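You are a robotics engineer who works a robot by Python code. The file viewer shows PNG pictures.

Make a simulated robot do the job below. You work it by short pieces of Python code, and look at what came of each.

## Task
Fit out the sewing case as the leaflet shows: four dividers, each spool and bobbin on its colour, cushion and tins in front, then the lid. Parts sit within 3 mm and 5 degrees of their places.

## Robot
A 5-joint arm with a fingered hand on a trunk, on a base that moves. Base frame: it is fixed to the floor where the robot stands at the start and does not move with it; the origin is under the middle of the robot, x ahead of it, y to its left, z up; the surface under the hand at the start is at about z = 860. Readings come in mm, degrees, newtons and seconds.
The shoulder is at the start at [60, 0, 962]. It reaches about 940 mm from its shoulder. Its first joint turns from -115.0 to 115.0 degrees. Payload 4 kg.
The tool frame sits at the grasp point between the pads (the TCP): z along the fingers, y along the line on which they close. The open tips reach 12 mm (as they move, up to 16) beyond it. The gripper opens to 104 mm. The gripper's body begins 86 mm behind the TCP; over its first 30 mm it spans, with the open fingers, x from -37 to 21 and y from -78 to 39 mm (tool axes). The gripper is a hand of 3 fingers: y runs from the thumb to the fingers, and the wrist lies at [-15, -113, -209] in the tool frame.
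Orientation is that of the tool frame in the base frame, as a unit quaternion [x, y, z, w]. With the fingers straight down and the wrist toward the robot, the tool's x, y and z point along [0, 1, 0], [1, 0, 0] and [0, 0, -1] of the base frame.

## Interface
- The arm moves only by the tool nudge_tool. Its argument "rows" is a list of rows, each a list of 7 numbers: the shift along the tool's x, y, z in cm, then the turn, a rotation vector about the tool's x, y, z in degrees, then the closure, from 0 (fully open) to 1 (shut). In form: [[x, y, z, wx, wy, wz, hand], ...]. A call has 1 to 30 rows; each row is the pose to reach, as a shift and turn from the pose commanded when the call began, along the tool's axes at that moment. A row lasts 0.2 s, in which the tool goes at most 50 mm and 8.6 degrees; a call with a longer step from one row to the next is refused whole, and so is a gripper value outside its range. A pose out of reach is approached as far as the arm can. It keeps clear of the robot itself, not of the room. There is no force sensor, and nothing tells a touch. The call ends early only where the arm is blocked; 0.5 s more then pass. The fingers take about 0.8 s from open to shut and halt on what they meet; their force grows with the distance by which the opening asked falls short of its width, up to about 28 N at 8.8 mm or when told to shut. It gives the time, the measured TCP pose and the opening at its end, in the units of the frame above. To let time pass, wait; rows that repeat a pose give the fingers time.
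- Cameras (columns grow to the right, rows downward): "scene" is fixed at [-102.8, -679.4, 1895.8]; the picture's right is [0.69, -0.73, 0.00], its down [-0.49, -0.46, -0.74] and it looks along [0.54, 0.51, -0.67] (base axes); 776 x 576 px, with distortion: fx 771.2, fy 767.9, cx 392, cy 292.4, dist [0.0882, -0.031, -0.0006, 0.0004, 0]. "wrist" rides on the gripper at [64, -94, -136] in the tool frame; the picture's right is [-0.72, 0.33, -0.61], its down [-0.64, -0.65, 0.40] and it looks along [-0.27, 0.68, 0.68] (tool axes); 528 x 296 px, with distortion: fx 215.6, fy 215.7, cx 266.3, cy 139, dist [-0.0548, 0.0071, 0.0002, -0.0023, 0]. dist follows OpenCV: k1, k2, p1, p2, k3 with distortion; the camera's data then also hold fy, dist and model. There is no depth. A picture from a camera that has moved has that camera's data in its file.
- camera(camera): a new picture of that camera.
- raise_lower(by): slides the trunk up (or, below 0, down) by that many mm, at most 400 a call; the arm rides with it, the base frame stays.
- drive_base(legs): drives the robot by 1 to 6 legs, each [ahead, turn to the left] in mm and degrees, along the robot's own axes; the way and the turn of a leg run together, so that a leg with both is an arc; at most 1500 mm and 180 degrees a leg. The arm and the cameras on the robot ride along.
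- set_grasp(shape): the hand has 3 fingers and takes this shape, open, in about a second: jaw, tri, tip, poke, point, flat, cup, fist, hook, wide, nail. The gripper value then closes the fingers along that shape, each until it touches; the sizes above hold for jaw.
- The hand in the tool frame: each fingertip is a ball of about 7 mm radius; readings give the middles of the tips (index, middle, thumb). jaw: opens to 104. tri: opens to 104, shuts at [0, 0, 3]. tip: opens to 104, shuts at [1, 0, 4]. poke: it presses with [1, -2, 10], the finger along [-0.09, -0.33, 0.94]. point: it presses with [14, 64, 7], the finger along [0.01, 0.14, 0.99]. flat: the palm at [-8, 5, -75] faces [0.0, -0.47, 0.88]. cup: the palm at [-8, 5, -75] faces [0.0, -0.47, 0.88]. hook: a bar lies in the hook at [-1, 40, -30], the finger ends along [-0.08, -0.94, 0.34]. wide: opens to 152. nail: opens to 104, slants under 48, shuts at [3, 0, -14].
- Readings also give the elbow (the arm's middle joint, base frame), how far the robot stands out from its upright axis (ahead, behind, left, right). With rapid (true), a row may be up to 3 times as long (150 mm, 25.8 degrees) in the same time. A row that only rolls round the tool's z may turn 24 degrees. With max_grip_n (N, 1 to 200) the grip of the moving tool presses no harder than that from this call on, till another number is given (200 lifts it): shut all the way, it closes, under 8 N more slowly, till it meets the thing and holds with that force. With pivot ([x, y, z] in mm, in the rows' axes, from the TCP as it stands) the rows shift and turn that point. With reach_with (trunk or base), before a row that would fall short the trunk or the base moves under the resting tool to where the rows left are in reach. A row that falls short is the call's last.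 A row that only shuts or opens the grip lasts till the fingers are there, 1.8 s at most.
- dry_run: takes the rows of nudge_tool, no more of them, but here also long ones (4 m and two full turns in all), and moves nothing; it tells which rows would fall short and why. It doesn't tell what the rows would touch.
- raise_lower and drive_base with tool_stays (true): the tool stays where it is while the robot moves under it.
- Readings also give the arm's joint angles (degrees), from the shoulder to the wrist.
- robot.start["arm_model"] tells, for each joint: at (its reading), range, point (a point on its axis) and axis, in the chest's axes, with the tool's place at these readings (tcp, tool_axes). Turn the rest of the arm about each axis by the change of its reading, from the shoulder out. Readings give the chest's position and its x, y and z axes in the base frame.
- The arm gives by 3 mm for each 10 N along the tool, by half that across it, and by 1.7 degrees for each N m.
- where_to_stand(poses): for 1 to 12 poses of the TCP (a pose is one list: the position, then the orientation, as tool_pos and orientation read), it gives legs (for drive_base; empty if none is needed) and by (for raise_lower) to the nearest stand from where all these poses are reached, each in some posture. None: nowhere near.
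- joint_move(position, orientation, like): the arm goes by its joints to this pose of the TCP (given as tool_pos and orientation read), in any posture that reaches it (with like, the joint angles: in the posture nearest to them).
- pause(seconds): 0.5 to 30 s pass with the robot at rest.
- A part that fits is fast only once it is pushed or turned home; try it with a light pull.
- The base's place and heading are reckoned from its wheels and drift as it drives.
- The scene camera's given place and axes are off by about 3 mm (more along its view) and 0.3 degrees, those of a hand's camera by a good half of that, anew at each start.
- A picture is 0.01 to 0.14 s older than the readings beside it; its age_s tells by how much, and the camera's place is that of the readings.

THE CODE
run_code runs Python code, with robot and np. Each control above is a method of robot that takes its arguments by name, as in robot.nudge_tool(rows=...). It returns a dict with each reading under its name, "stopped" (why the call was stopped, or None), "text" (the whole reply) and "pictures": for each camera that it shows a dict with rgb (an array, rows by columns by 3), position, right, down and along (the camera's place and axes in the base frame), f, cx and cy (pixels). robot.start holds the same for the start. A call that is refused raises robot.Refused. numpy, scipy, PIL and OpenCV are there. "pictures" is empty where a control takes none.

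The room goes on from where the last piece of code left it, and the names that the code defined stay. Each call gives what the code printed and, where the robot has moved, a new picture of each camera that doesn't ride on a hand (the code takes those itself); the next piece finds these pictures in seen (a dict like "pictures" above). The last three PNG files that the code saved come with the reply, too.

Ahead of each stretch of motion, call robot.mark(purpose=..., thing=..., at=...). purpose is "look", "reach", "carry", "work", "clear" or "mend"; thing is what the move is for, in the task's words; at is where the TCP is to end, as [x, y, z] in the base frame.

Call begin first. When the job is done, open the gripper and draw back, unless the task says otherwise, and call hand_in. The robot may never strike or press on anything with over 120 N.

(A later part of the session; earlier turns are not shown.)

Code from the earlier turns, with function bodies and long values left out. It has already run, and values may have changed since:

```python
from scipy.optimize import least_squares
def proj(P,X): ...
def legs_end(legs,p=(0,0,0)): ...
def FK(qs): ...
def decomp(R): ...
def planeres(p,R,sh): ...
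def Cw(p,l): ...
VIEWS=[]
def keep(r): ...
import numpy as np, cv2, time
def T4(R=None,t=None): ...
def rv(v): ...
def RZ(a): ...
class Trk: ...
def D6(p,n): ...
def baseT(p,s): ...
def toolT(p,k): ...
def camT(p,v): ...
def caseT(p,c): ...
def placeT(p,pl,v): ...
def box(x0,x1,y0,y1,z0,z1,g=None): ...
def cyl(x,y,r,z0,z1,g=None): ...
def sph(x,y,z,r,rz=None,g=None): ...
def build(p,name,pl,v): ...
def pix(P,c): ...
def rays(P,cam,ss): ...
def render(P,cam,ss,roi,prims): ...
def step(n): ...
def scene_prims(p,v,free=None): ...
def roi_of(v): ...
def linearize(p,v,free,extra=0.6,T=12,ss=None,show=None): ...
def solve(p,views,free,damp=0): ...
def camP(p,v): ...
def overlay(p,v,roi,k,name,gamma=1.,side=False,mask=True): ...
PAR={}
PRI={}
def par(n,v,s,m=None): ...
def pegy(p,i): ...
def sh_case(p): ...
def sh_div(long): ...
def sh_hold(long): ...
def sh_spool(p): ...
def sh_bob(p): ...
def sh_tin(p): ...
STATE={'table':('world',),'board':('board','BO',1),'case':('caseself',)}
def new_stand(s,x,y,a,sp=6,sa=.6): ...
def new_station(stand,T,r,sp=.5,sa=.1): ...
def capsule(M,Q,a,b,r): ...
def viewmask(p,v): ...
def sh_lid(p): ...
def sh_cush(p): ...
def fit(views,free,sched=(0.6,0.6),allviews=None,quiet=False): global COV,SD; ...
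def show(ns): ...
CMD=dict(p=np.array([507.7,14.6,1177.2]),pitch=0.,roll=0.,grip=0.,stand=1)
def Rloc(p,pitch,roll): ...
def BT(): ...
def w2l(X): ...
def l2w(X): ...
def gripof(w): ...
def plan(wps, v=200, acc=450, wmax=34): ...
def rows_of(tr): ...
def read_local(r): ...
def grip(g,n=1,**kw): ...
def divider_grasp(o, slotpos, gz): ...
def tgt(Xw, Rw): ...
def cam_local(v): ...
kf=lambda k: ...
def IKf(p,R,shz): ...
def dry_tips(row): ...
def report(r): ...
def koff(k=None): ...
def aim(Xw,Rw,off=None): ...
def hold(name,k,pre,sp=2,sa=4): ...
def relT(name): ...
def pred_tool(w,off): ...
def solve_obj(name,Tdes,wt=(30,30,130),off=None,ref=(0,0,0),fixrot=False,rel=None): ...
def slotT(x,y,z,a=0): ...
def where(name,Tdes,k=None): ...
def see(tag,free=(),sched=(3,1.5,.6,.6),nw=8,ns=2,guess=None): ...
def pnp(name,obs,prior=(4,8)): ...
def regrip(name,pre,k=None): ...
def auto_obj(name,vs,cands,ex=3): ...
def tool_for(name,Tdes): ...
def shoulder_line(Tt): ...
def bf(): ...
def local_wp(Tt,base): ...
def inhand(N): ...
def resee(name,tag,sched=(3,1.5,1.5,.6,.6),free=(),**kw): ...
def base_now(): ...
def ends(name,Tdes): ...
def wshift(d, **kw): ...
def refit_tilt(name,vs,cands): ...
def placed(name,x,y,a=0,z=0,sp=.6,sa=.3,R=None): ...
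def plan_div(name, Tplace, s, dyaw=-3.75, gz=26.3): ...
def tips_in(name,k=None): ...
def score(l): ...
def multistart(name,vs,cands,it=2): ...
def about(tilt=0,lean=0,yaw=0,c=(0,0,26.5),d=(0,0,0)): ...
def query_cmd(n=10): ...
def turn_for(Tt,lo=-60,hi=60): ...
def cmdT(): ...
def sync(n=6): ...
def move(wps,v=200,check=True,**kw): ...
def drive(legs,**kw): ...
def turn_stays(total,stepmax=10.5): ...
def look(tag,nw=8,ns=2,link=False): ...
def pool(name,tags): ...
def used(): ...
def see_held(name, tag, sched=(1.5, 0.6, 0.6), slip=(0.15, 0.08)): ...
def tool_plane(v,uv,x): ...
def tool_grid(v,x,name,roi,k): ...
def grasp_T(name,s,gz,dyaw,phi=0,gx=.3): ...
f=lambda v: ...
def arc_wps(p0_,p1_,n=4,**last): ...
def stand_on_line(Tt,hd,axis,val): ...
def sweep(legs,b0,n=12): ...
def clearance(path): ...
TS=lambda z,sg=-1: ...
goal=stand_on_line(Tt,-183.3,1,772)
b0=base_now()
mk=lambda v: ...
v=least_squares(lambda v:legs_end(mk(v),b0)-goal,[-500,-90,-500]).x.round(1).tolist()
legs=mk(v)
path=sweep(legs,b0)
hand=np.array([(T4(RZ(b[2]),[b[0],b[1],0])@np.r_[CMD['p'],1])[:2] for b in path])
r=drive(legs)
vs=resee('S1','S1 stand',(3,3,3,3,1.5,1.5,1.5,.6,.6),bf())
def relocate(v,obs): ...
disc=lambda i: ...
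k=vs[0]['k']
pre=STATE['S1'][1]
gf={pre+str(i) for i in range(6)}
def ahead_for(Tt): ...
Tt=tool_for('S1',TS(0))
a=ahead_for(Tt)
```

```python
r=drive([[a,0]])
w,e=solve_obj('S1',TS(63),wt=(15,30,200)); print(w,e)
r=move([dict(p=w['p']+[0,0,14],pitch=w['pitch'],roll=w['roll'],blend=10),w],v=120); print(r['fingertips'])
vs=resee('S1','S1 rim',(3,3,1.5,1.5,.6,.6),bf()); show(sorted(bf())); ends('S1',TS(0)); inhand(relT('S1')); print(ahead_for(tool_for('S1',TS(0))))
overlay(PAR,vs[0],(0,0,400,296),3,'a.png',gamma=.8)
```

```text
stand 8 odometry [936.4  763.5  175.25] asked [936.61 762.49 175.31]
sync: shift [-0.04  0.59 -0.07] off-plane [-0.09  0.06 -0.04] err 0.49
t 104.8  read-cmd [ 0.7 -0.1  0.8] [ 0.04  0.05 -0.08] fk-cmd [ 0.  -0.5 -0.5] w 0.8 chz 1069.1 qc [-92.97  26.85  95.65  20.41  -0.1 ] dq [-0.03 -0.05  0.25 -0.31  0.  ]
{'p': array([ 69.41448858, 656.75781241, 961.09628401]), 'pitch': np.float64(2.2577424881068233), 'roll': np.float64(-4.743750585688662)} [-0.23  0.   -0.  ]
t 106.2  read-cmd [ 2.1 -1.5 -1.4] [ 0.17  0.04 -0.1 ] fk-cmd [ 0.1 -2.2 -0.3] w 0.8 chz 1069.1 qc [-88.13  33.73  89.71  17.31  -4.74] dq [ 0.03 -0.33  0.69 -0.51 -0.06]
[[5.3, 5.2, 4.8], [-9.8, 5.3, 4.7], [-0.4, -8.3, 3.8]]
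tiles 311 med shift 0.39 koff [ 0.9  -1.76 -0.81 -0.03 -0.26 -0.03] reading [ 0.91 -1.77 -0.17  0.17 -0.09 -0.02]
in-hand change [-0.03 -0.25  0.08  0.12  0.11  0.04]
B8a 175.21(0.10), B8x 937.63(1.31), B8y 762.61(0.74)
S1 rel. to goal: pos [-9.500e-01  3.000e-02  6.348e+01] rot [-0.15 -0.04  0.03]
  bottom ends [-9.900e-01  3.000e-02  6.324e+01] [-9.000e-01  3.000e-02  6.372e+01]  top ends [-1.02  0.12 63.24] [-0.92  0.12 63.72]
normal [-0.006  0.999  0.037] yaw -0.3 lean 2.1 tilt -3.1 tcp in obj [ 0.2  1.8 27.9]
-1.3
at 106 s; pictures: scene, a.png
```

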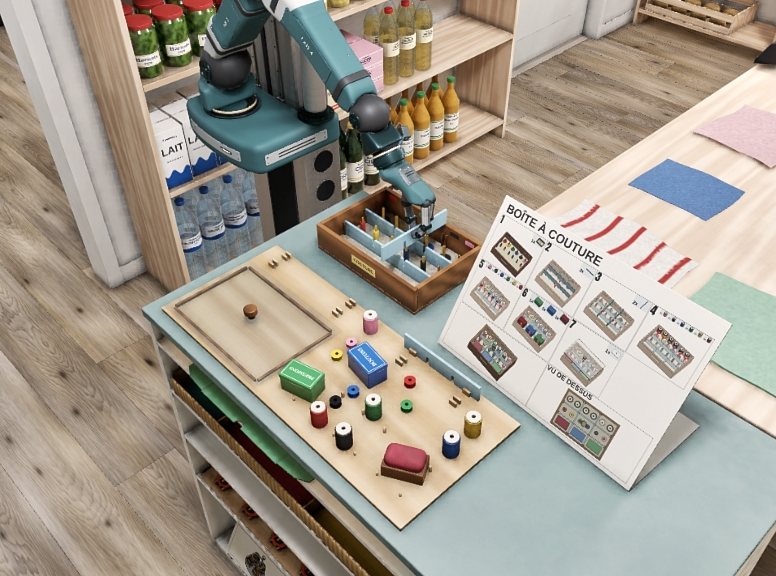

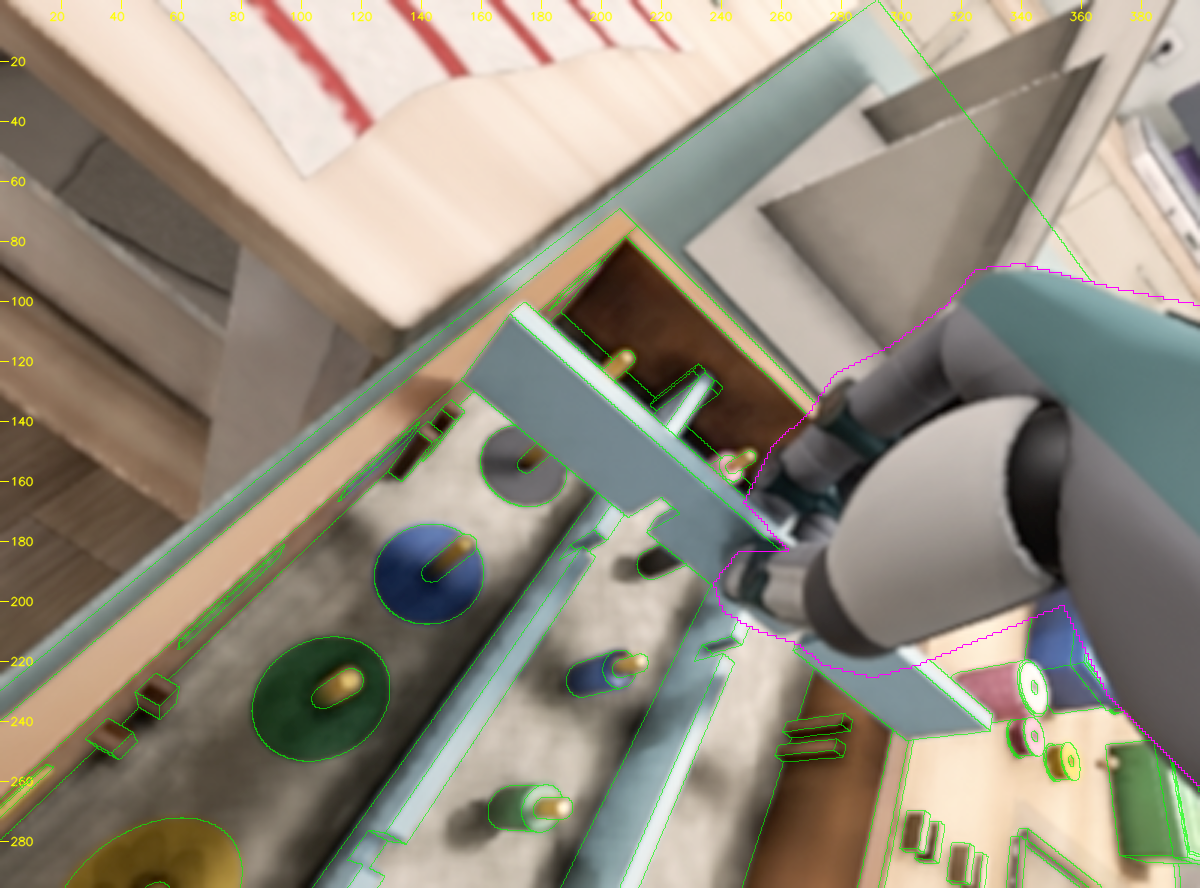

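```python
def globalfit(sched=(.6,.6),relin=None):
    for v in VIEWS:
        if v['cam']=='scene' and v['tag'] not in('start','s1') and 'roi' not in v: v['roi']=(300,150,500,330)
    act=[v for v in VIEWS if not v.get('skip') and v.get('wt',1)>0 and (relin is None or v['tag'] in relin or v['tag'] in('start','s1'))]
    keepv={n:PAR[n] for n in PAR}
    fit(act,set(PAR),sched,quiet=True)
    u=used()
    for n in PAR:
        if n not in u: PAR[n]=keepv[n]
    show(['w%d'%i for i in range(6)]+['s%d'%i for i in range(6)]+['zb','zt','tf','H','tdv','hd','Ll','Ls','nw','cx','cy','ca','L','D','tw_','sx','sy','ribg','ribw','ribh','rpeg','hpeg','rpin','hpin','hpost','px','bx','y1','y2','y3'])
for v in VIEWS:
    if v['tag'] in('L1 in','L1 slot','L1 slot2','L1 turned','L1 turned2'): v.pop('lin',None); v['skip']=1
    if v['tag']=='S1 lifted' and v['cam']=='wrist': v['mask']=[[(200,140),(300,60),(400,0),(400,296),(380,296),(330,235),(260,170)]]
globalfit(); ends('S1',TS(0)); ends('L1',slotT(-PAR['sx'],0,0)); ends('L2',slotT(PAR['sx'],0,0))
```

```text
w0 0.95(0.23), w1 0.66(0.23), w2 -0.91(0.26), w3 -0.14(0.03), w4 0.03(0.03), w5 0.28(0.06), s0 -0.57(1.33), s1 -0.02(1.30), s2 -0.78(1.08), s3 -0.10(0.02), s4 0.47(0.02), s5 -0.43(0.09), zb 868.42(0.29), zt 861.74(0.29), tf 7.42(0.07), H 63.08(0.08), tdv 5.44(0.01), hd 33.88(0.05), Ll 269.47(0.30), Ls 179.27(0.24), nw 3.34(0.03), cx 813.73(0.66), cy 159.99(0.75), ca -3.46(0.09), L 288.32(0.31), D 198.72(0.21), tw_ 8.69(0.02), sx 30.04(0.05), sy 45.25(0.06), ribg 2.79(0.05), ribw 4.28(0.06), ribh 33.83(0.13), rpeg 3.01(0.06), hpeg 35.51(0.14), rpin 2.58(0.05), hpin 41.05(0.12), hpost 26.11(0.10), px 60.21(0.08), bx -0.20(0.04), y1 21.11(0.04), y2 70.19(0.08), y3 112.32(0.12)
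S1 rel. to goal: pos [-0.91  0.15 63.52] rot [-0.16 -0.16 -0.01]
  bottom ends [-0.89  0.15 63.27] [-0.93  0.15 63.77]  top ends [-0.99  0.24 63.27] [-1.02  0.24 63.77]
L1 rel. to goal: pos [ 0.09 -0.33  0.19] rot [0.04 0.32 0.01]
  bottom ends [ 0.07 -0.33  0.29] [ 0.12 -0.33  0.08]  top ends [ 0.25 -0.35  0.29] [ 0.3  -0.35  0.08]
L2 rel. to goal: pos [0.17 0.47 0.19] rot [0.02 0.39 0.05]
  bottom ends [0.06 0.47 0.25] [0.28 0.47 0.14]  top ends [0.29 0.46 0.25] [0.51 0.46 0.14]
at 106 s; pictures: none, as the robot has not moved
```

```python
def dshift(d,Tref,**kw):
    w=dict(p=CMD['p']+BT()[:3,:3].T@Tref[:3,:3]@np.array(d,float)); w.update(kw); return w
r=move([dshift([.4,-.15,-12.5],TS(0))],v=25); print(r['fingertips'])
vs=see_held('S1','S1 in'); E=ends('S1',TS(0))
ok=abs(E[2,3]-51)<2 and score(vs[0]['lin'])<3.1
if ok:
    r=move([dshift([-E[0,3],-E[1,3],37-E[2,3]],TS(0))],v=30); print(r['fingertips'])
    vs=see_held('S1','S1 ribs'); E=ends('S1',TS(0))
overlay(PAR,vs[0],(100,60,360,296),4,'a.png',gamma=.7)
```

```text
t 107.2  read-cmd [ 2.2 -1.1 -1.1] [ 0.18 -0.07 -0.2 ] fk-cmd [ 1.1 -2.2 -1.7] w 0.8 chz 1069.1 qc [-88.12  34.8   90.15  15.79  -4.74] dq [ 0.12 -0.2   0.75 -0.69 -0.06]
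[[5.3, 5.2, 4.8], [-9.8, 5.3, 4.7], [-0.4, -8.3, 3.8]]
tiles 315 med shift 0.39 koff [ 1.34 -2.18 -1.75  0.13 -0.13 -0.02] reading [ 1.52 -1.64 -1.2   0.19 -0.03 -0.06]
in-hand change [-0.09  0.01  0.03 -0.08  0.01 -0.08] score 3.20
S1 rel. to goal: pos [-1.01 -0.4  50.02] rot [-0.21 -0.2  -0.1 ]
  bottom ends [-0.86 -0.4  49.69] [-1.16 -0.4  50.34]  top ends [-0.98 -0.28 49.69] [-1.28 -0.27 50.34]
at 107 s; pictures: scene, a.png
```

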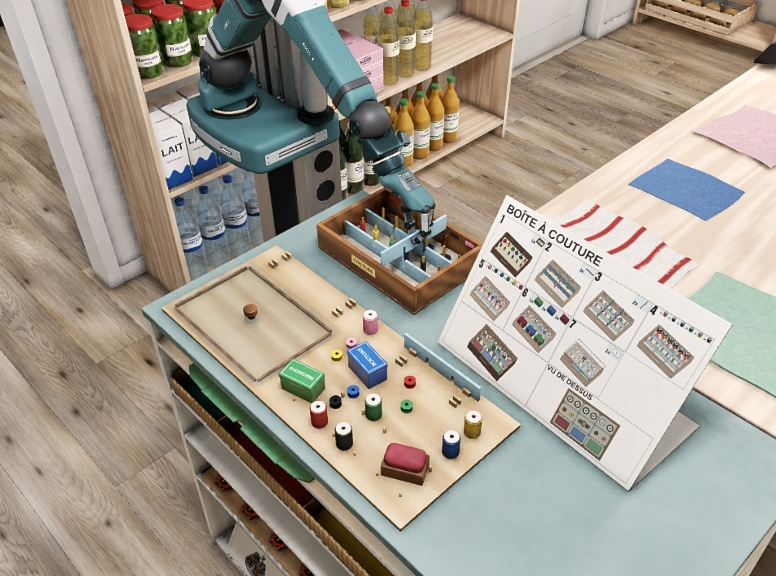

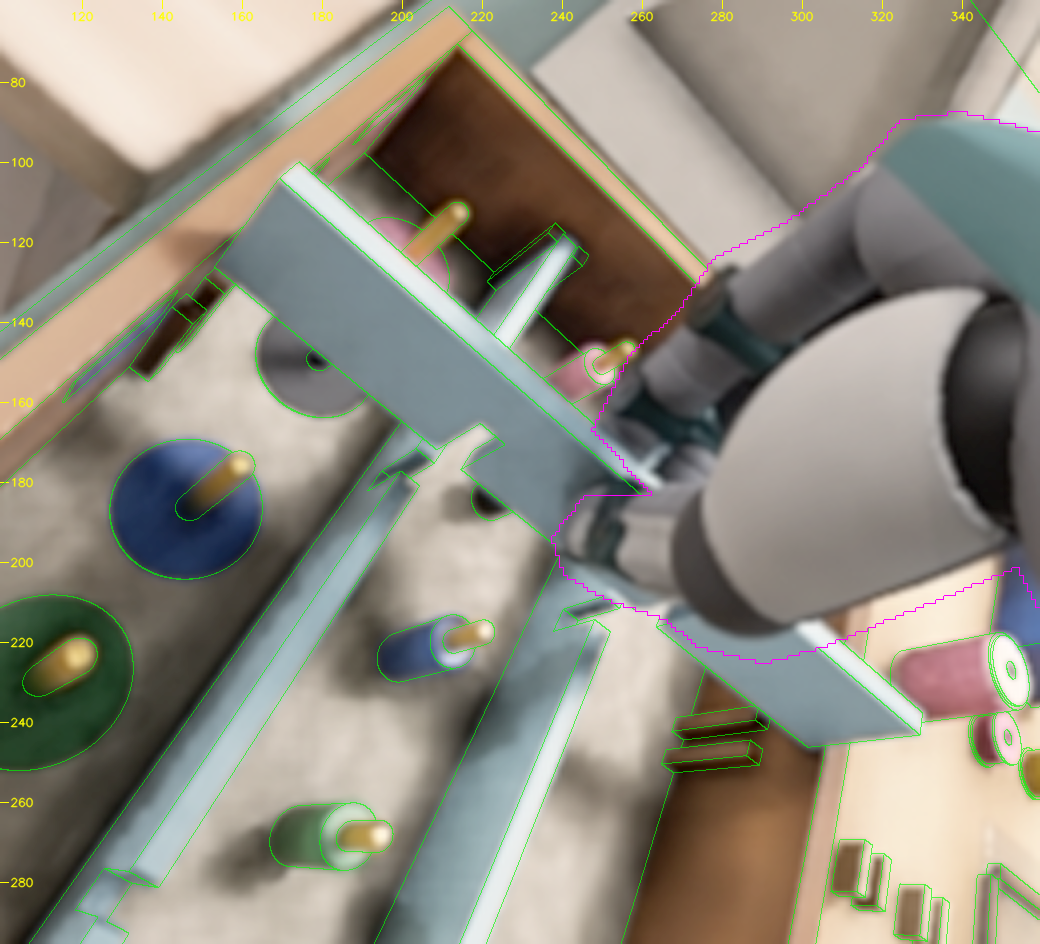

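```python
r=move([dshift([1.0,.45,-13],TS(0))],v=30); print(r['fingertips'])
vs=see_held('S1','S1 ribs'); E=ends('S1',TS(0))
```

```text
t 108.0  read-cmd [ 3.1 -1.  -1.9] [ 0.18 -0.07 -0.25] fk-cmd [ 1.7 -1.8 -1.4] w 1.0 chz 1069.1 qc [-88.16  36.05  90.39  14.3   -4.74] dq [ 0.16 -0.15  0.61 -0.6  -0.16]
[[7.2, 6.0, 3.8], [-9.8, 5.3, 4.7], [0.9, -8.2, 3.4]]
tiles 326 med shift 0.41 koff [ 2.23 -1.42 -1.39  0.08 -0.14 -0.04] reading [ 2.23 -1.11 -1.21  0.15 -0.07 -0.08]
in-hand change [ 0.16  0.33  0.16  0.05  0.02 -0.29] score 3.19
S1 rel. to goal: pos [ 0.87 -0.53 37.54] rot [-0.17 -0.12 -0.36]
  bottom ends [ 1.42 -0.53 37.28] [ 0.31 -0.52 37.81]  top ends [ 1.35 -0.43 37.28] [ 0.23 -0.42 37.81]
at 108 s; pictures: scene
```

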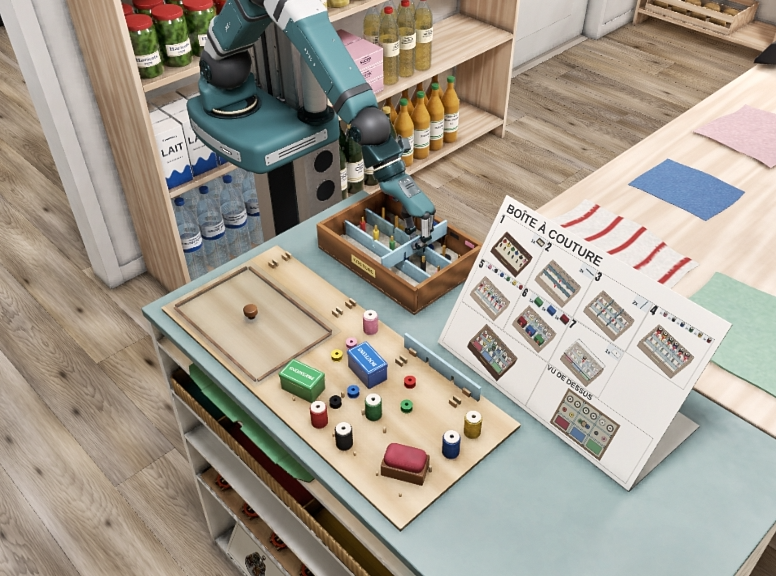

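```python
r=move([dshift([-.85,.55,-1.8],TS(0),roll=CMD['roll']-.65)],v=10); print(r['fingertips'])
vs=see_held('S1','S1 ribs2',slip=(.3,.2)); E=ends('S1',TS(0))
overlay(PAR,vs[0],(100,60,360,296),4,'a.png',gamma=.7)
```

```text
t 108.8  read-cmd [ 2.  -0.6 -0.7] [-0.27 -0.04 -0.15] fk-cmd [ 1.4 -1.2 -1.1] w 1.0 chz 1069.1 qc [-88.24  36.09  90.64  14.01  -5.39] dq [ 0.14  0.01  0.16 -0.01 -0.01]
[[7.2, 6.0, 3.8], [-9.8, 5.3, 4.7], [0.9, -8.2, 3.4]]
tiles 321 med shift 0.41 koff [ 1.46 -0.99 -1.19 -0.24 -0.04 -0.08] reading [ 1.65 -0.68 -0.29 -0.15 -0.   -0.12]
in-hand change [-0.02  0.16 -0.07  0.26  0.04 -0.32] score 3.20
S1 rel. to goal: pos [ 0.29  0.79 35.88] rot [-0.22  0.25 -0.13]
  bottom ends [ 0.5   0.79 35.54] [ 0.08  0.79 36.21]  top ends [ 0.65  0.92 35.54] [ 0.23  0.92 36.21]
at 109 s; pictures: scene, a.png
```

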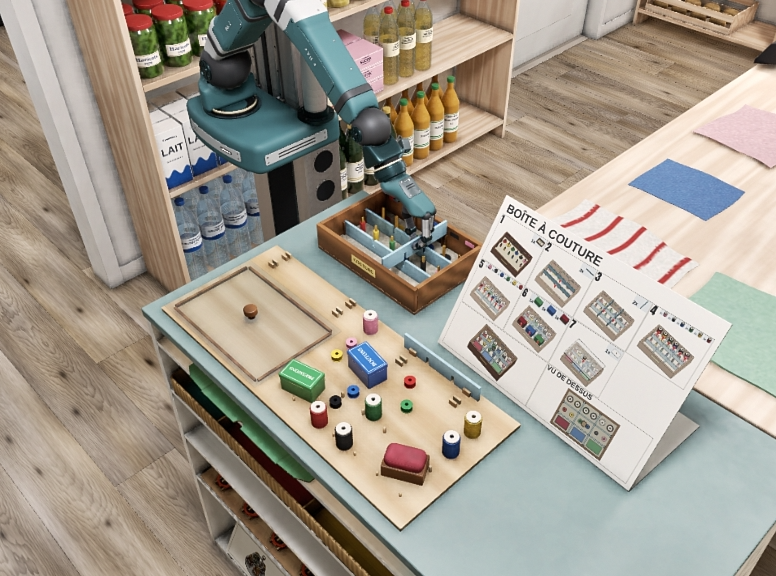

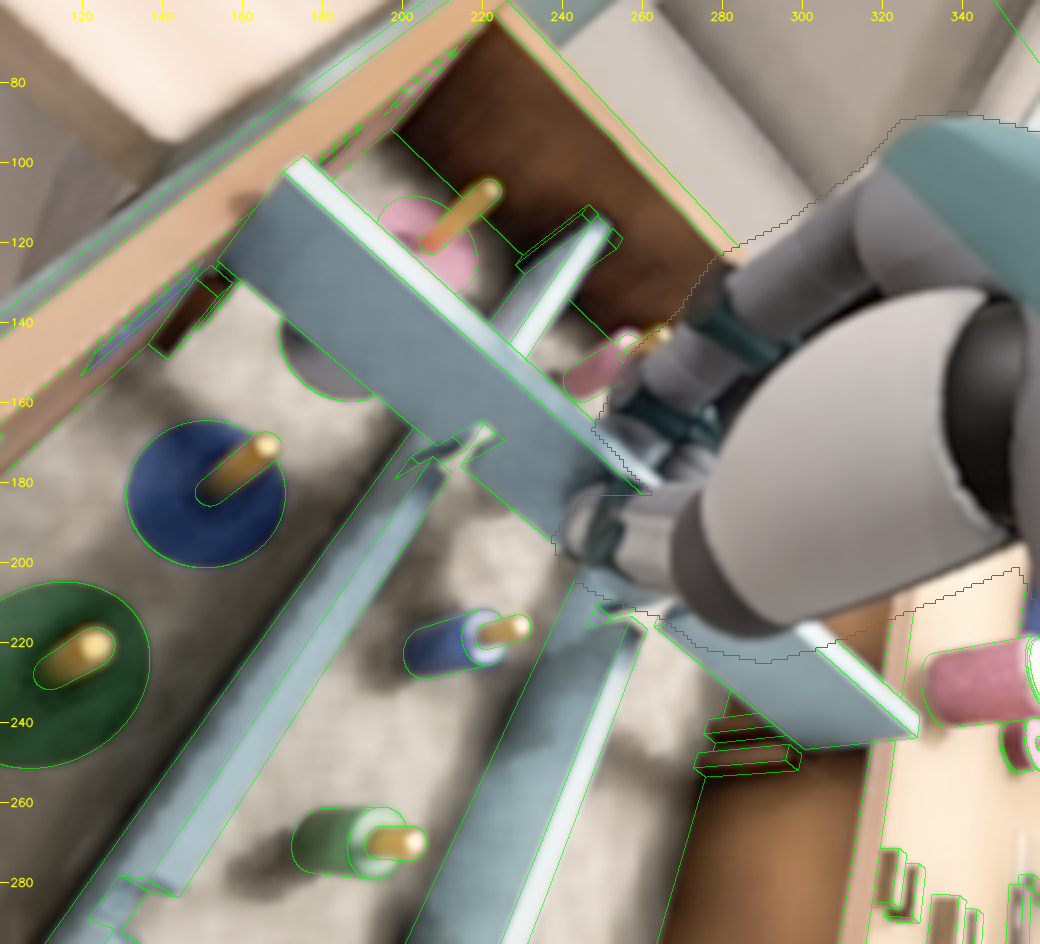

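```python
r=move([dshift([-.3,-.5,-.8],TS(0),blend=.3,v=6),dshift([-.3,-.5,-8],TS(0),v=14)]); print(r['fingertips'])
vs=resee('S1','S1 slot',(1.5,)); multistart('S1',vs,[about(a) for a in(-3,0,3)]); E=ends('S1',TS(0))
overlay(PAR,vs[0],(100,60,360,296),4,'a.png',gamma=.7)
```

```text
t 109.9  read-cmd [ 3.5 -1.6 -0.7] [-0.16 -0.03 -0.12] fk-cmd [ 2.1 -1.5 -0.8] w 1.0 chz 1069.1 qc [-88.2   36.76  90.97  13.01  -5.39] dq [ 0.2  -0.06  0.23 -0.01 -0.11]
[[7.2, 6.0, 3.8], [-9.8, 5.3, 4.7], [0.9, -8.2, 3.4]]
tiles 196 med shift 0.94 koff [ 2.22 -1.47 -1.48 -0.13 -0.17 -0.1 ] reading [ 2.55 -1.4  -0.94 -0.17 -0.05 -0.16]
in-hand change [ 0.41  0.1  -0.    0.12 -0.72  0.28]
scores [np.float64(2.91), np.float64(2.9), np.float64(3.06)]
in-hand change [ 0.3   0.23  0.03  0.13 -0.67  0.27] koff [ 2.18 -1.53 -1.45 -0.21 -0.11 -0.07] score 3.18
S1 rel. to goal: pos [-0.25 -0.22 27.65] rot [-0.17 -0.44  0.09]
  bottom ends [-0.4  -0.22 27.39] [-0.11 -0.22 27.91]  top ends [-0.66 -0.12 27.39] [-0.37 -0.12 27.91]
at 110 s; pictures: scene, a.png
```

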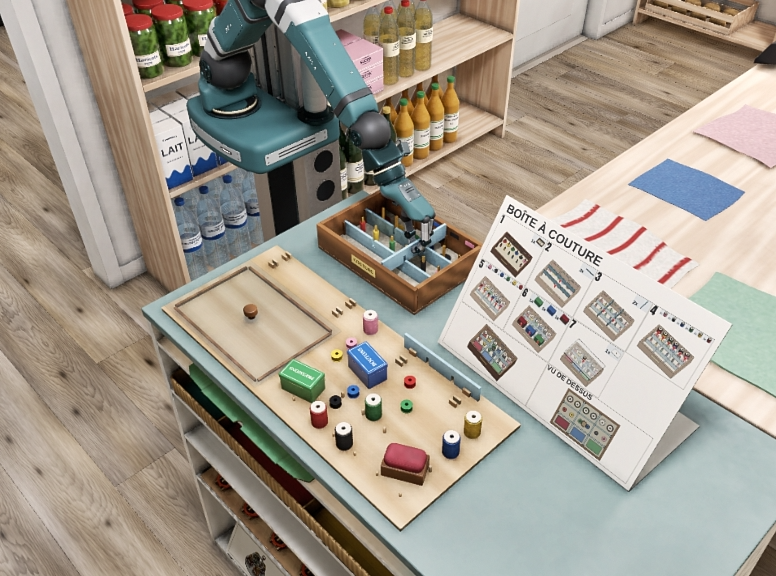

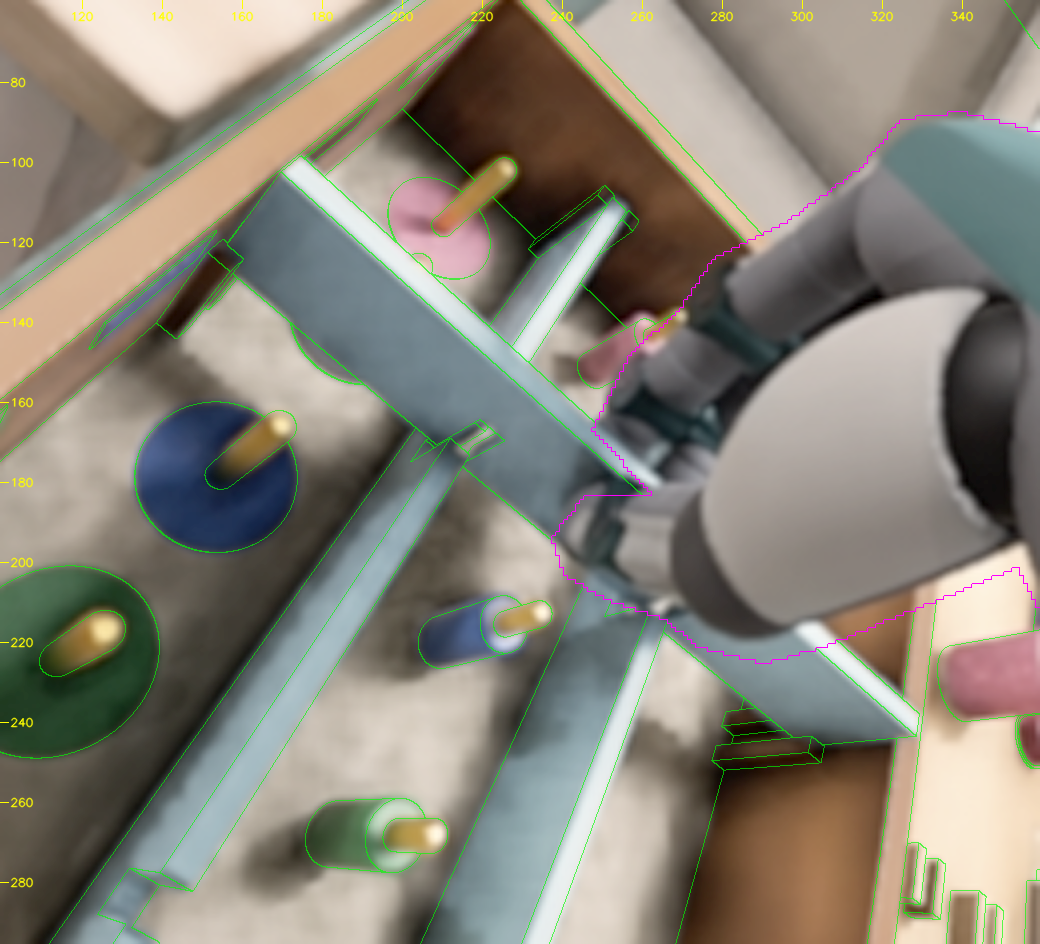

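```python
r=move([dshift([.3,.25,-15.5],TS(0))],v=18); print(r['fingertips'])
vs=resee('S1','S1 slot2',(1.5,)); multistart('S1',vs,[about(a,d=(0,0,dz)) for a,dz in((-3,2),(0,0),(3,2),(0,4))]); E=ends('S1',TS(0))
overlay(PAR,vs[0],(100,60,360,296),4,'a.png',gamma=.7)
```

```text
t 111.2  read-cmd [ 3.1 -0.6  0.2] [-0.16 -0.03 -0.13] fk-cmd [ 2.3 -1.8 -1.1] w 0.9 chz 1069.1 qc [-88.22  38.23  91.3   11.21  -5.39] dq [ 0.22 -0.03  0.2   0.09 -0.01]
[[7.2, 6.0, 3.8], [-10.2, 6.1, 3.3], [0.9, -8.2, 3.4]]
tiles 200 med shift 1.04 koff [ 2.34 -1.36 -1.08 -0.24 -0.16 -0.13] reading [ 2.75 -1.1  -0.48 -0.22  0.   -0.17]
in-hand change [-0.04 -0.56  0.02 -0.37 -0.19  0.2 ]
scores [np.float64(3.02), np.float64(2.91), np.float64(3.65), np.float64(3.63)]
in-hand change [-0.06 -0.32  0.15 -0.46 -0.35  0.13] koff [ 2.25 -1.63 -1.2  -0.01 -0.18 -0.1 ] score 3.18
S1 rel. to goal: pos [-0.02 -0.4  12.55] rot [-0.69 -0.99  0.22]
  bottom ends [-0.35 -0.4  11.46] [ 0.31 -0.39 13.64]  top ends [-9.400e-01  1.000e-02  1.145e+01] [-0.28  0.02 13.63]
at 111 s; pictures: scene, a.png
```

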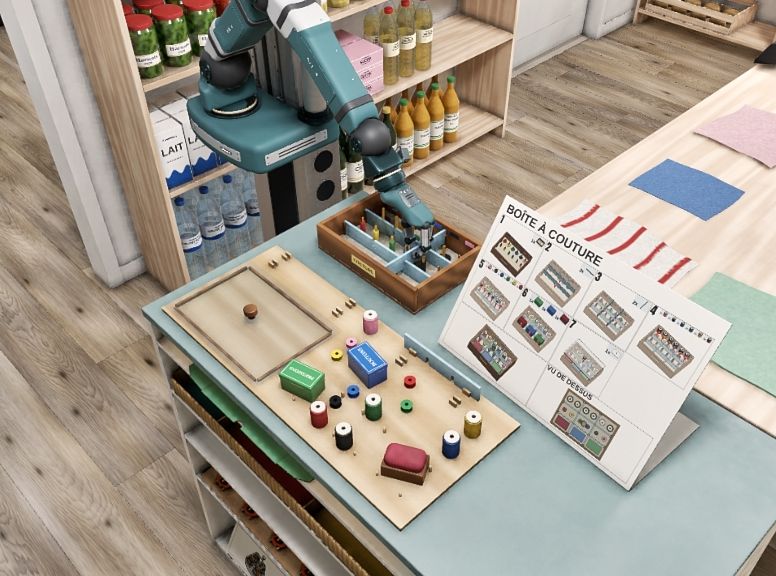

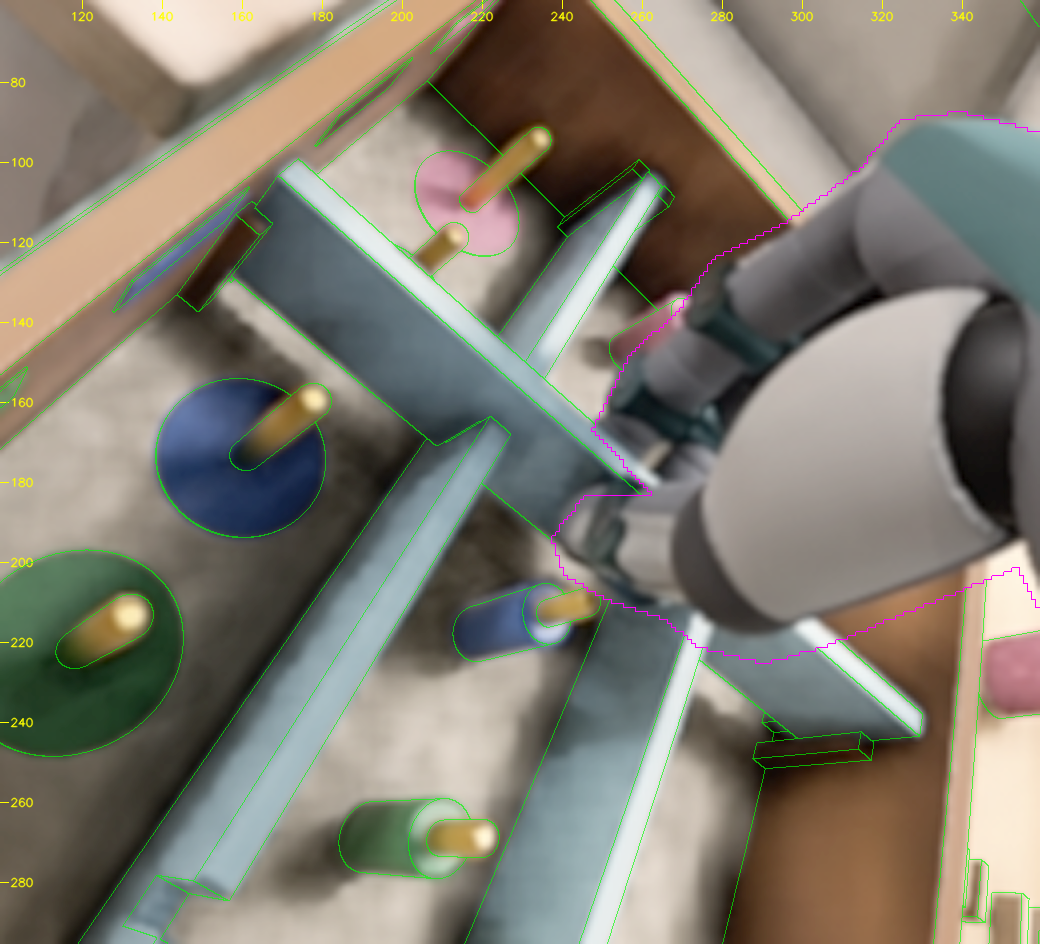

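```python
robot.mark(purpose='work',thing='short divider',at=l2w(CMD['p']+[0,0,-13]).round().tolist())
r=move([dshift([.3,.3,-12.6],TS(0))],v=14); print(r['fingertips'])
vs=resee('S1','S1 home',(1.5,)); multistart('S1',vs,[about(a,d=(0,0,dz)) for a,dz in((0,0),(1,0),(0,2))]); E=ends('S1',TS(0)); tips_in('case')
overlay(PAR,vs[0],(100,60,360,296),4,'a.png',gamma=.7); overlay(PAR,vs[1],(370,190,470,290),9,'b.png',gamma=.7)
```

```text
t 112.5  read-cmd [0.8 0.7 7.5] [ 0.54  0.13 -0.35] fk-cmd [2.6 0.3 5.5] w 0.7 chz 1069.5 qc [-88.25  39.52  91.47   9.75  -5.39] dq [ 0.25 -0.62  0.33 -0.25  0.19]
[[7.1, 6.1, 3.1], [-10.1, 4.8, 3.1], [0.9, -9.0, 2.5]]
tiles 199 med shift 1.45 koff [ 2.4   0.41  6.15  0.55 -0.11 -0.43] reading [ 1.98  0.66  6.63  0.54  0.13 -0.43]
in-hand change [-1.18 -0.58  0.49 -1.04  0.15  0.53]
scores [np.float64(2.84), np.float64(2.88), np.float64(3.13)]
in-hand change [-1.23  0.07  0.22 -1.39  0.83  0.16] koff [ 2.69 -0.88  6.31  0.88 -0.08 -0.34] score 3.28
S1 rel. to goal: pos [ 0.21 -0.45  7.64] rot [-2.01 -1.06  0.14]
  bottom ends [ 0.03 -0.5   4.48] [ 0.39 -0.39 10.79]  top ends [-0.6   0.69  4.46] [-0.23  0.8  10.76]
tcp in case [  0.9 -46.4  42.3] tips [[7.9, -52.6, 39.1], [-9.3, -51.5, 40.0], [1.5, -37.6, 39.2]]
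at 112 s; pictures: scene, a.png, b.png
```

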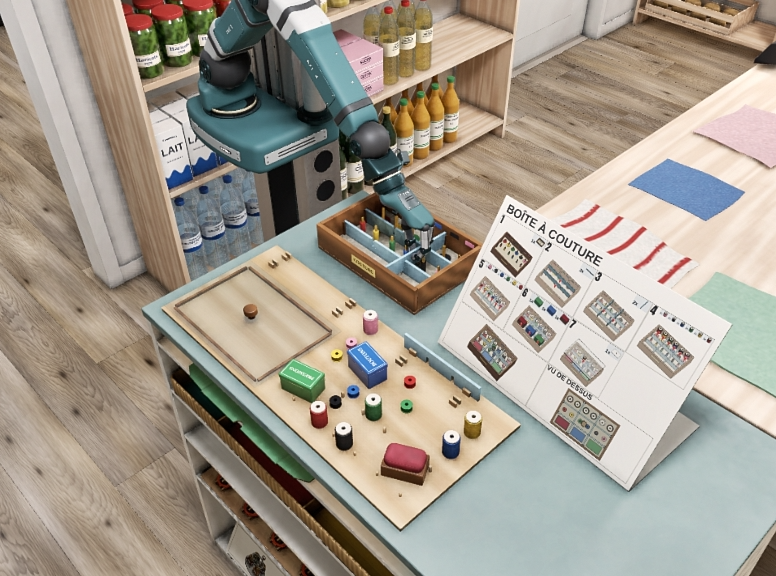

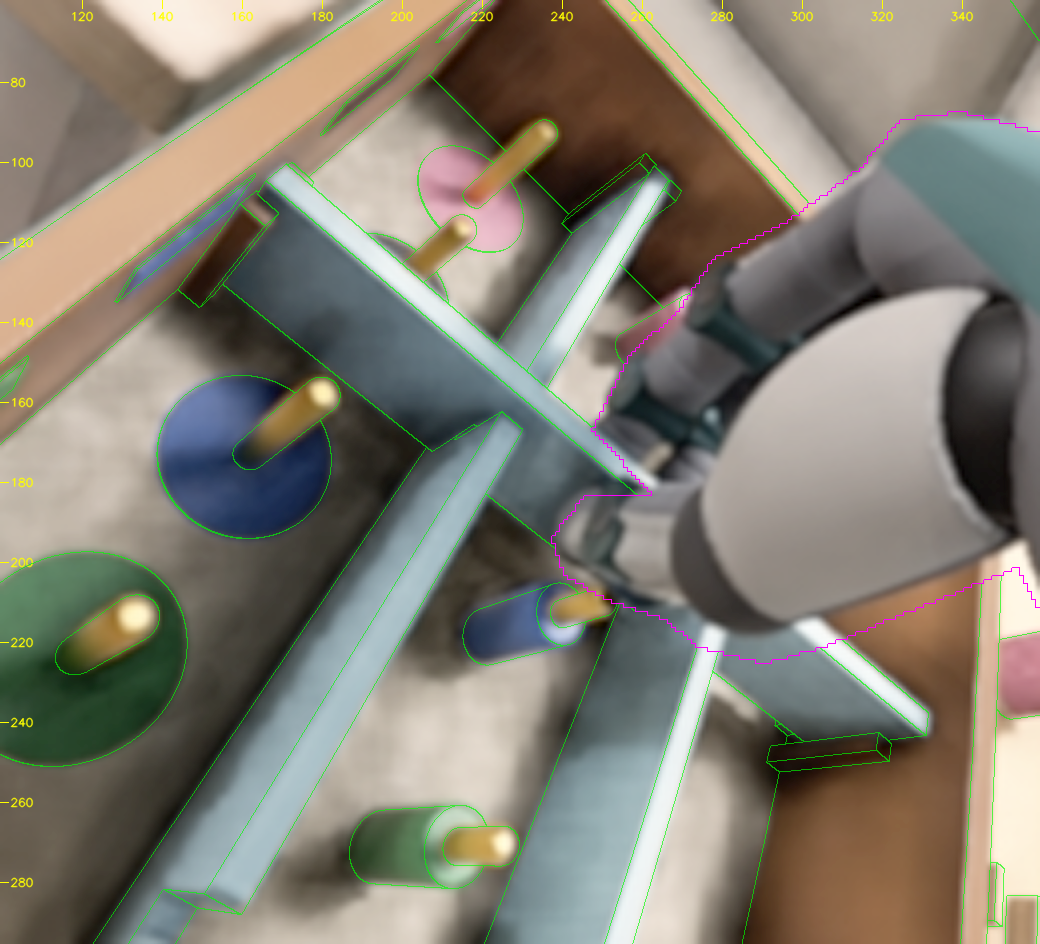

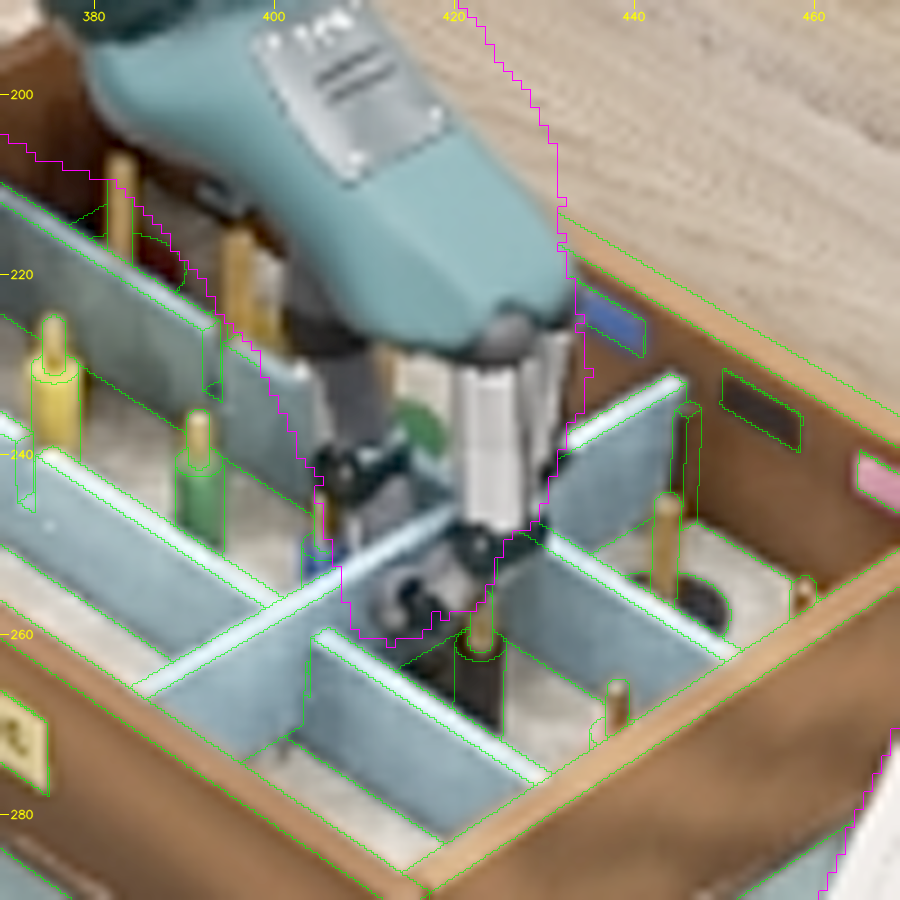

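```python
robot.mark(purpose='clear',thing='short divider',at=l2w(CMD['p']+[0,0,35]).round().tolist())
r=move([dshift([0,0,10],TS(0))],v=30); print(r['fingertips'])
r=grip(gripof(11)); pf=placed('S1',0,-PAR['sy'],-90,sp=5,sa=2)
r=move([dshift([0,0,18],TS(0))],v=50)
vs=see('S1 left',pf,(1.5,)); multistart('S1',vs,[about(a,d=(0,0,dz)) for a,dz in((0,0),(-1,4),(-2,8))]); E=ends('S1',TS(0))
overlay(PAR,vs[0],(100,60,360,296),4,'a.png',gamma=.7); overlay(PAR,vs[1],(370,190,470,290),9,'b.png',gamma=.7)
```

```text
t 113.1  read-cmd [ 3.3 -1.2 -0.2] [-0.05 -0.02 -0.29] fk-cmd [ 2.6 -1.8 -1.3] w 0.7 chz 1069.8 qc [-88.25  38.58  91.29  10.86  -5.39] dq [ 0.25 -0.08  0.41 -0.26 -0.01]
[[7.1, 6.1, 3.1], [-10.9, 5.4, 3.6], [1.3, -8.1, 3.3]]
t 114.3  read-cmd [ 2.9 -0.9  0.2] [-0.26 -0.04 -0.16] fk-cmd [ 2.6 -1.1  0.4] w 10.6 chz 1070.1 qc [-88.25  38.61  91.3   10.83  -5.39] dq [ 0.25 -0.11  0.1   0.17 -0.01]
[[6.6, 9.8, 4.5], [-9.8, 11.2, 2.9], [0.9, -11.6, 1.0]]
t 115.4  read-cmd [ 2.4 -1.2 -1. ] [-0.27 -0.04 -0.17] fk-cmd [ 2.6 -1.8  0.7] w 10.7 chz 1070.0 qc [-88.25  36.93  90.85  12.96  -5.39] dq [ 0.25 -0.23  0.25  0.14 -0.01]
tiles 201 med shift 1.34 koff [ 2.28 -1.75 -0.93 -0.09 -0.12 -0.18] reading [ 2.54 -1.39  0.21 -0.17 -0.03 -0.26]
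scores [np.float64(2.87), np.float64(2.9), np.float64(3.57)]
in-hand change [ 0.09  0.55  0.3  -0.01 -0.01  0.13] koff [ 2.22 -1.89 -1.03 -0.12 -0.14 -0.13] score 3.24
S1 rel. to goal: pos [0.09 0.55 0.3 ] rot [-0.01 -0.01  0.13]
  bottom ends [-0.11  0.55  0.28] [0.3  0.55 0.31]  top ends [-0.12  0.55  0.28] [0.3  0.55 0.31]
at 115 s; pictures: scene, a.png, b.png
```

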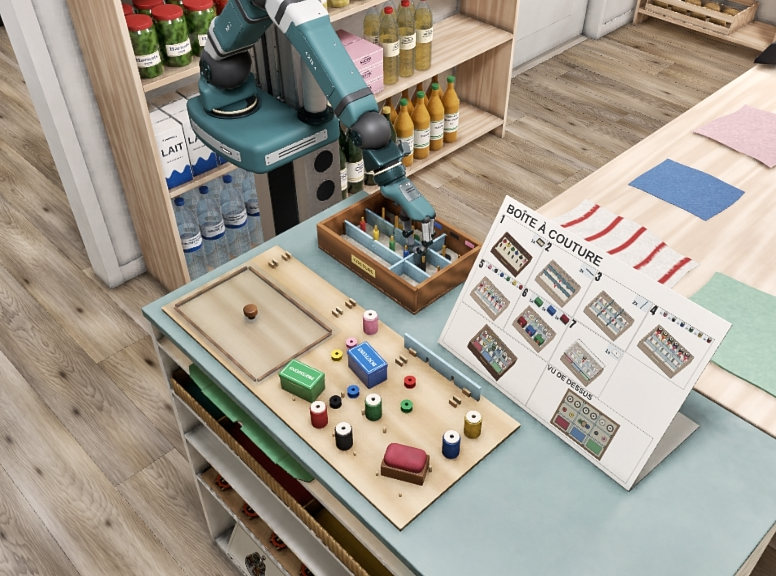

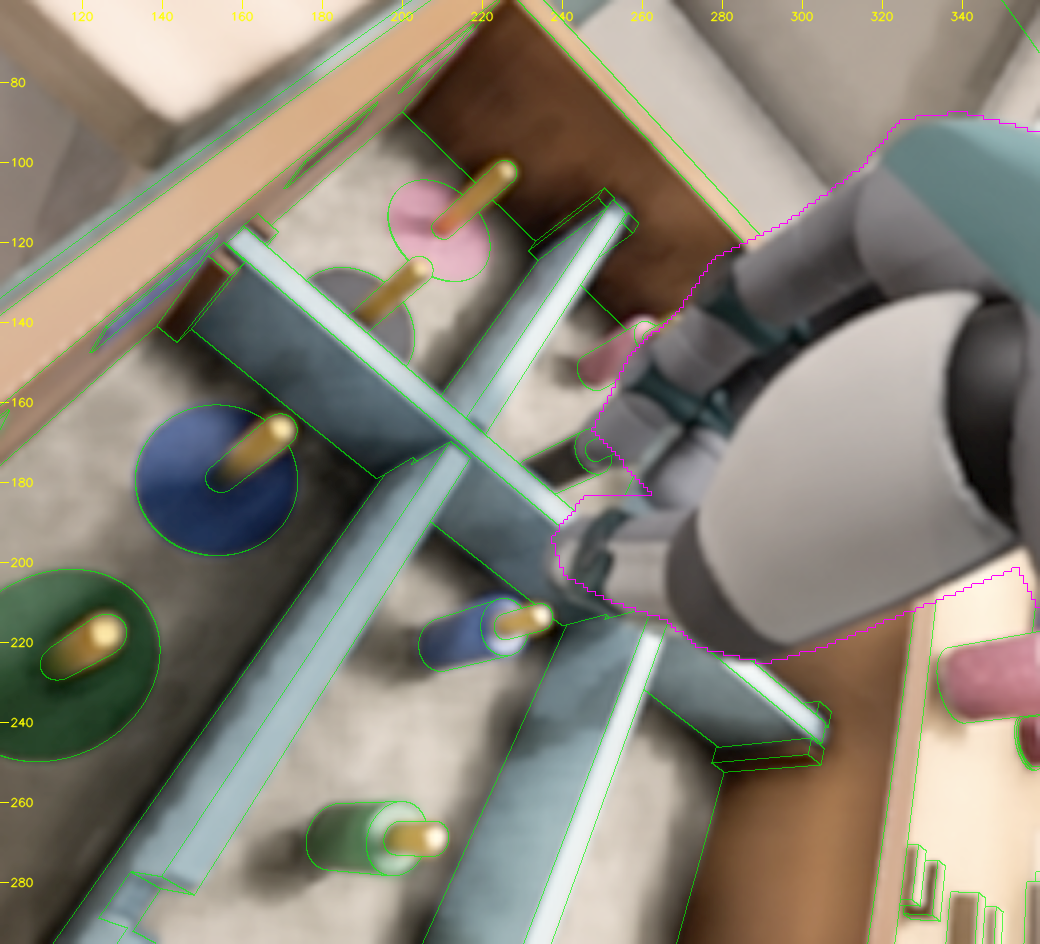

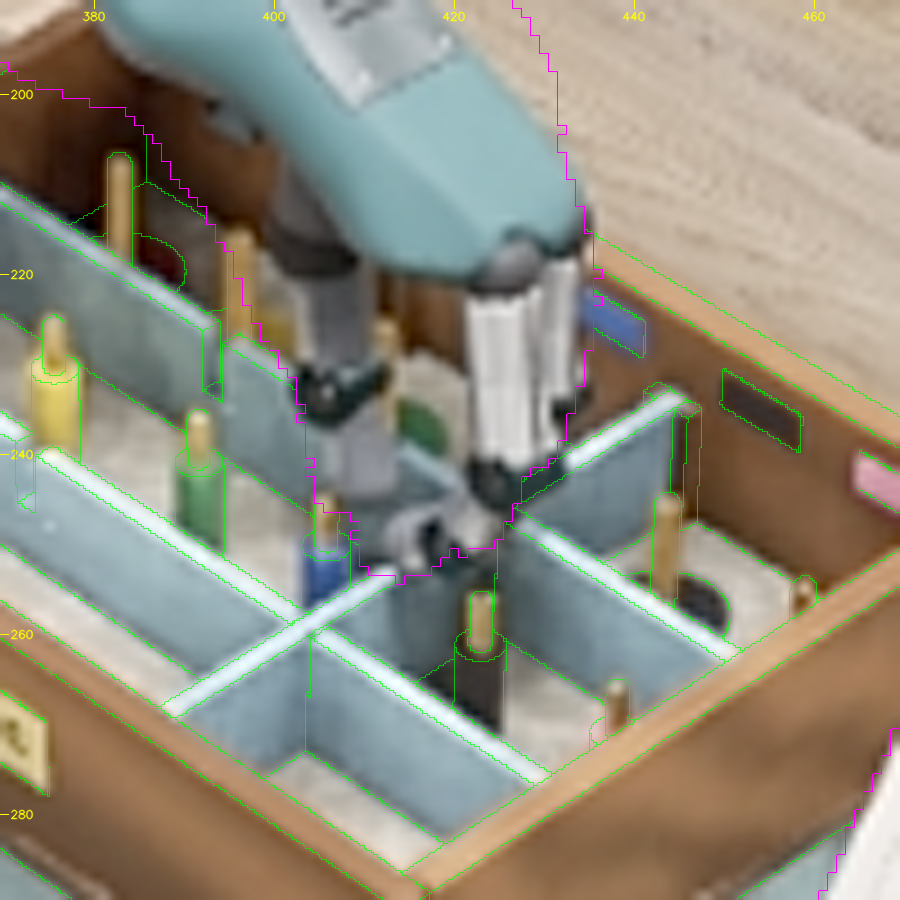

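```python
for v in VIEWS:
    if v['tag'] in('S1 in','S1 ribs','S1 slot','S1 home','S1 ribs2'): v.pop('lin',None); v['skip']=1
TgS=grasp_T('S2',2,29.5,-1.5); goal=stand_on_line(TgS,-93.3,0,-25); b0=base_now(); goal[2]+=360
mk=lambda v:[[v[0],0],[520,v[1]],[v[2],0]]
v=least_squares(lambda v:legs_end(mk(v),b0)-goal,[500,90,500]).x.round(1).tolist(); legs=mk(v); path=sweep(legs,b0); print(goal,legs,clearance(path).min())
Th=TgS.copy(); Th[2,3]=965; w,e=local_wp(Th,goal); print(w,e,l2w(w['p']))
robot.mark(purpose='reach',thing='short divider',at=TgS[:3,3].round().tolist())
w['grip']=gripof(14)
r=move([dict(p=np.r_[CMD['p'][:2],960],blend=18),w],v=150)
r=drive(legs)
vs=see('S2 stand',bf(),(3,3,3,1.5,1.5,1.5,.6,.6),ns=0); show(sorted(bf())); tips_in('S2'); print(score(vs[0]['lin']))
overlay(PAR,vs[0],(0,0,400,296),3,'a.png',gamma=.8)
```

```text
[-21.54615838 -46.54832344 266.7       ] [[576.5, 0], [520, 91.4], [551.1, 0]] 359.9667974855818
{'p': array([ 28.69373607, 648.22900571, 965.        ]), 'pitch': np.float64(0.0), 'roll': np.float64(-6.7460496708706446e-15)} 0.0 [854.88735382 118.55499417 965.        ]
t 116.7  read-cmd [ 0.1 -0.5  0.5] [0.01 0.01 0.1 ] fk-cmd [ 0.3 -1.   1.4] w 14.3 chz 1070.0 qc [-91.44  33.09  89.53  20.38  -0.  ] dq [ 0.04 -0.19  0.07  0.22  0.  ]
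stand 9 odometry [  1.4  -59.47 -92.6 ] asked [-21.89 -46.45 266.68]
sync: shift [-0.34 -1.29  0.87] off-plane [ 0.09 -0.03 -0.01] err 0.50
t 127.2  read-cmd [0.  0.2 0. ] [-0.05 -0.02  0.01] fk-cmd [-0.5  0.2 -0.1] w 14.3 chz 1069.4 qc [-9.152e+01  3.282e+01  8.969e+01  2.058e+01  5.000e-02] dq [ 0.02  0.08 -0.09  0.02 -0.05]
tiles 214 med shift 0.38 koff [-0.27  0.34 -0.04 -0.01 -0.18  0.06] reading [-0.3   0.34  0.07  0.05  0.04  0.04]
B9a -91.80(0.10), B9x 1.12(0.70), B9y -63.24(1.32)
tcp in S2 [23.5  4.2 97.4] tips [[35.5, 11.2, 93.5], [38.3, -5.7, 93.2], [9.8, 3.7, 94.7]]
2.956416029269281
at 127 s; pictures: scene, a.png
```

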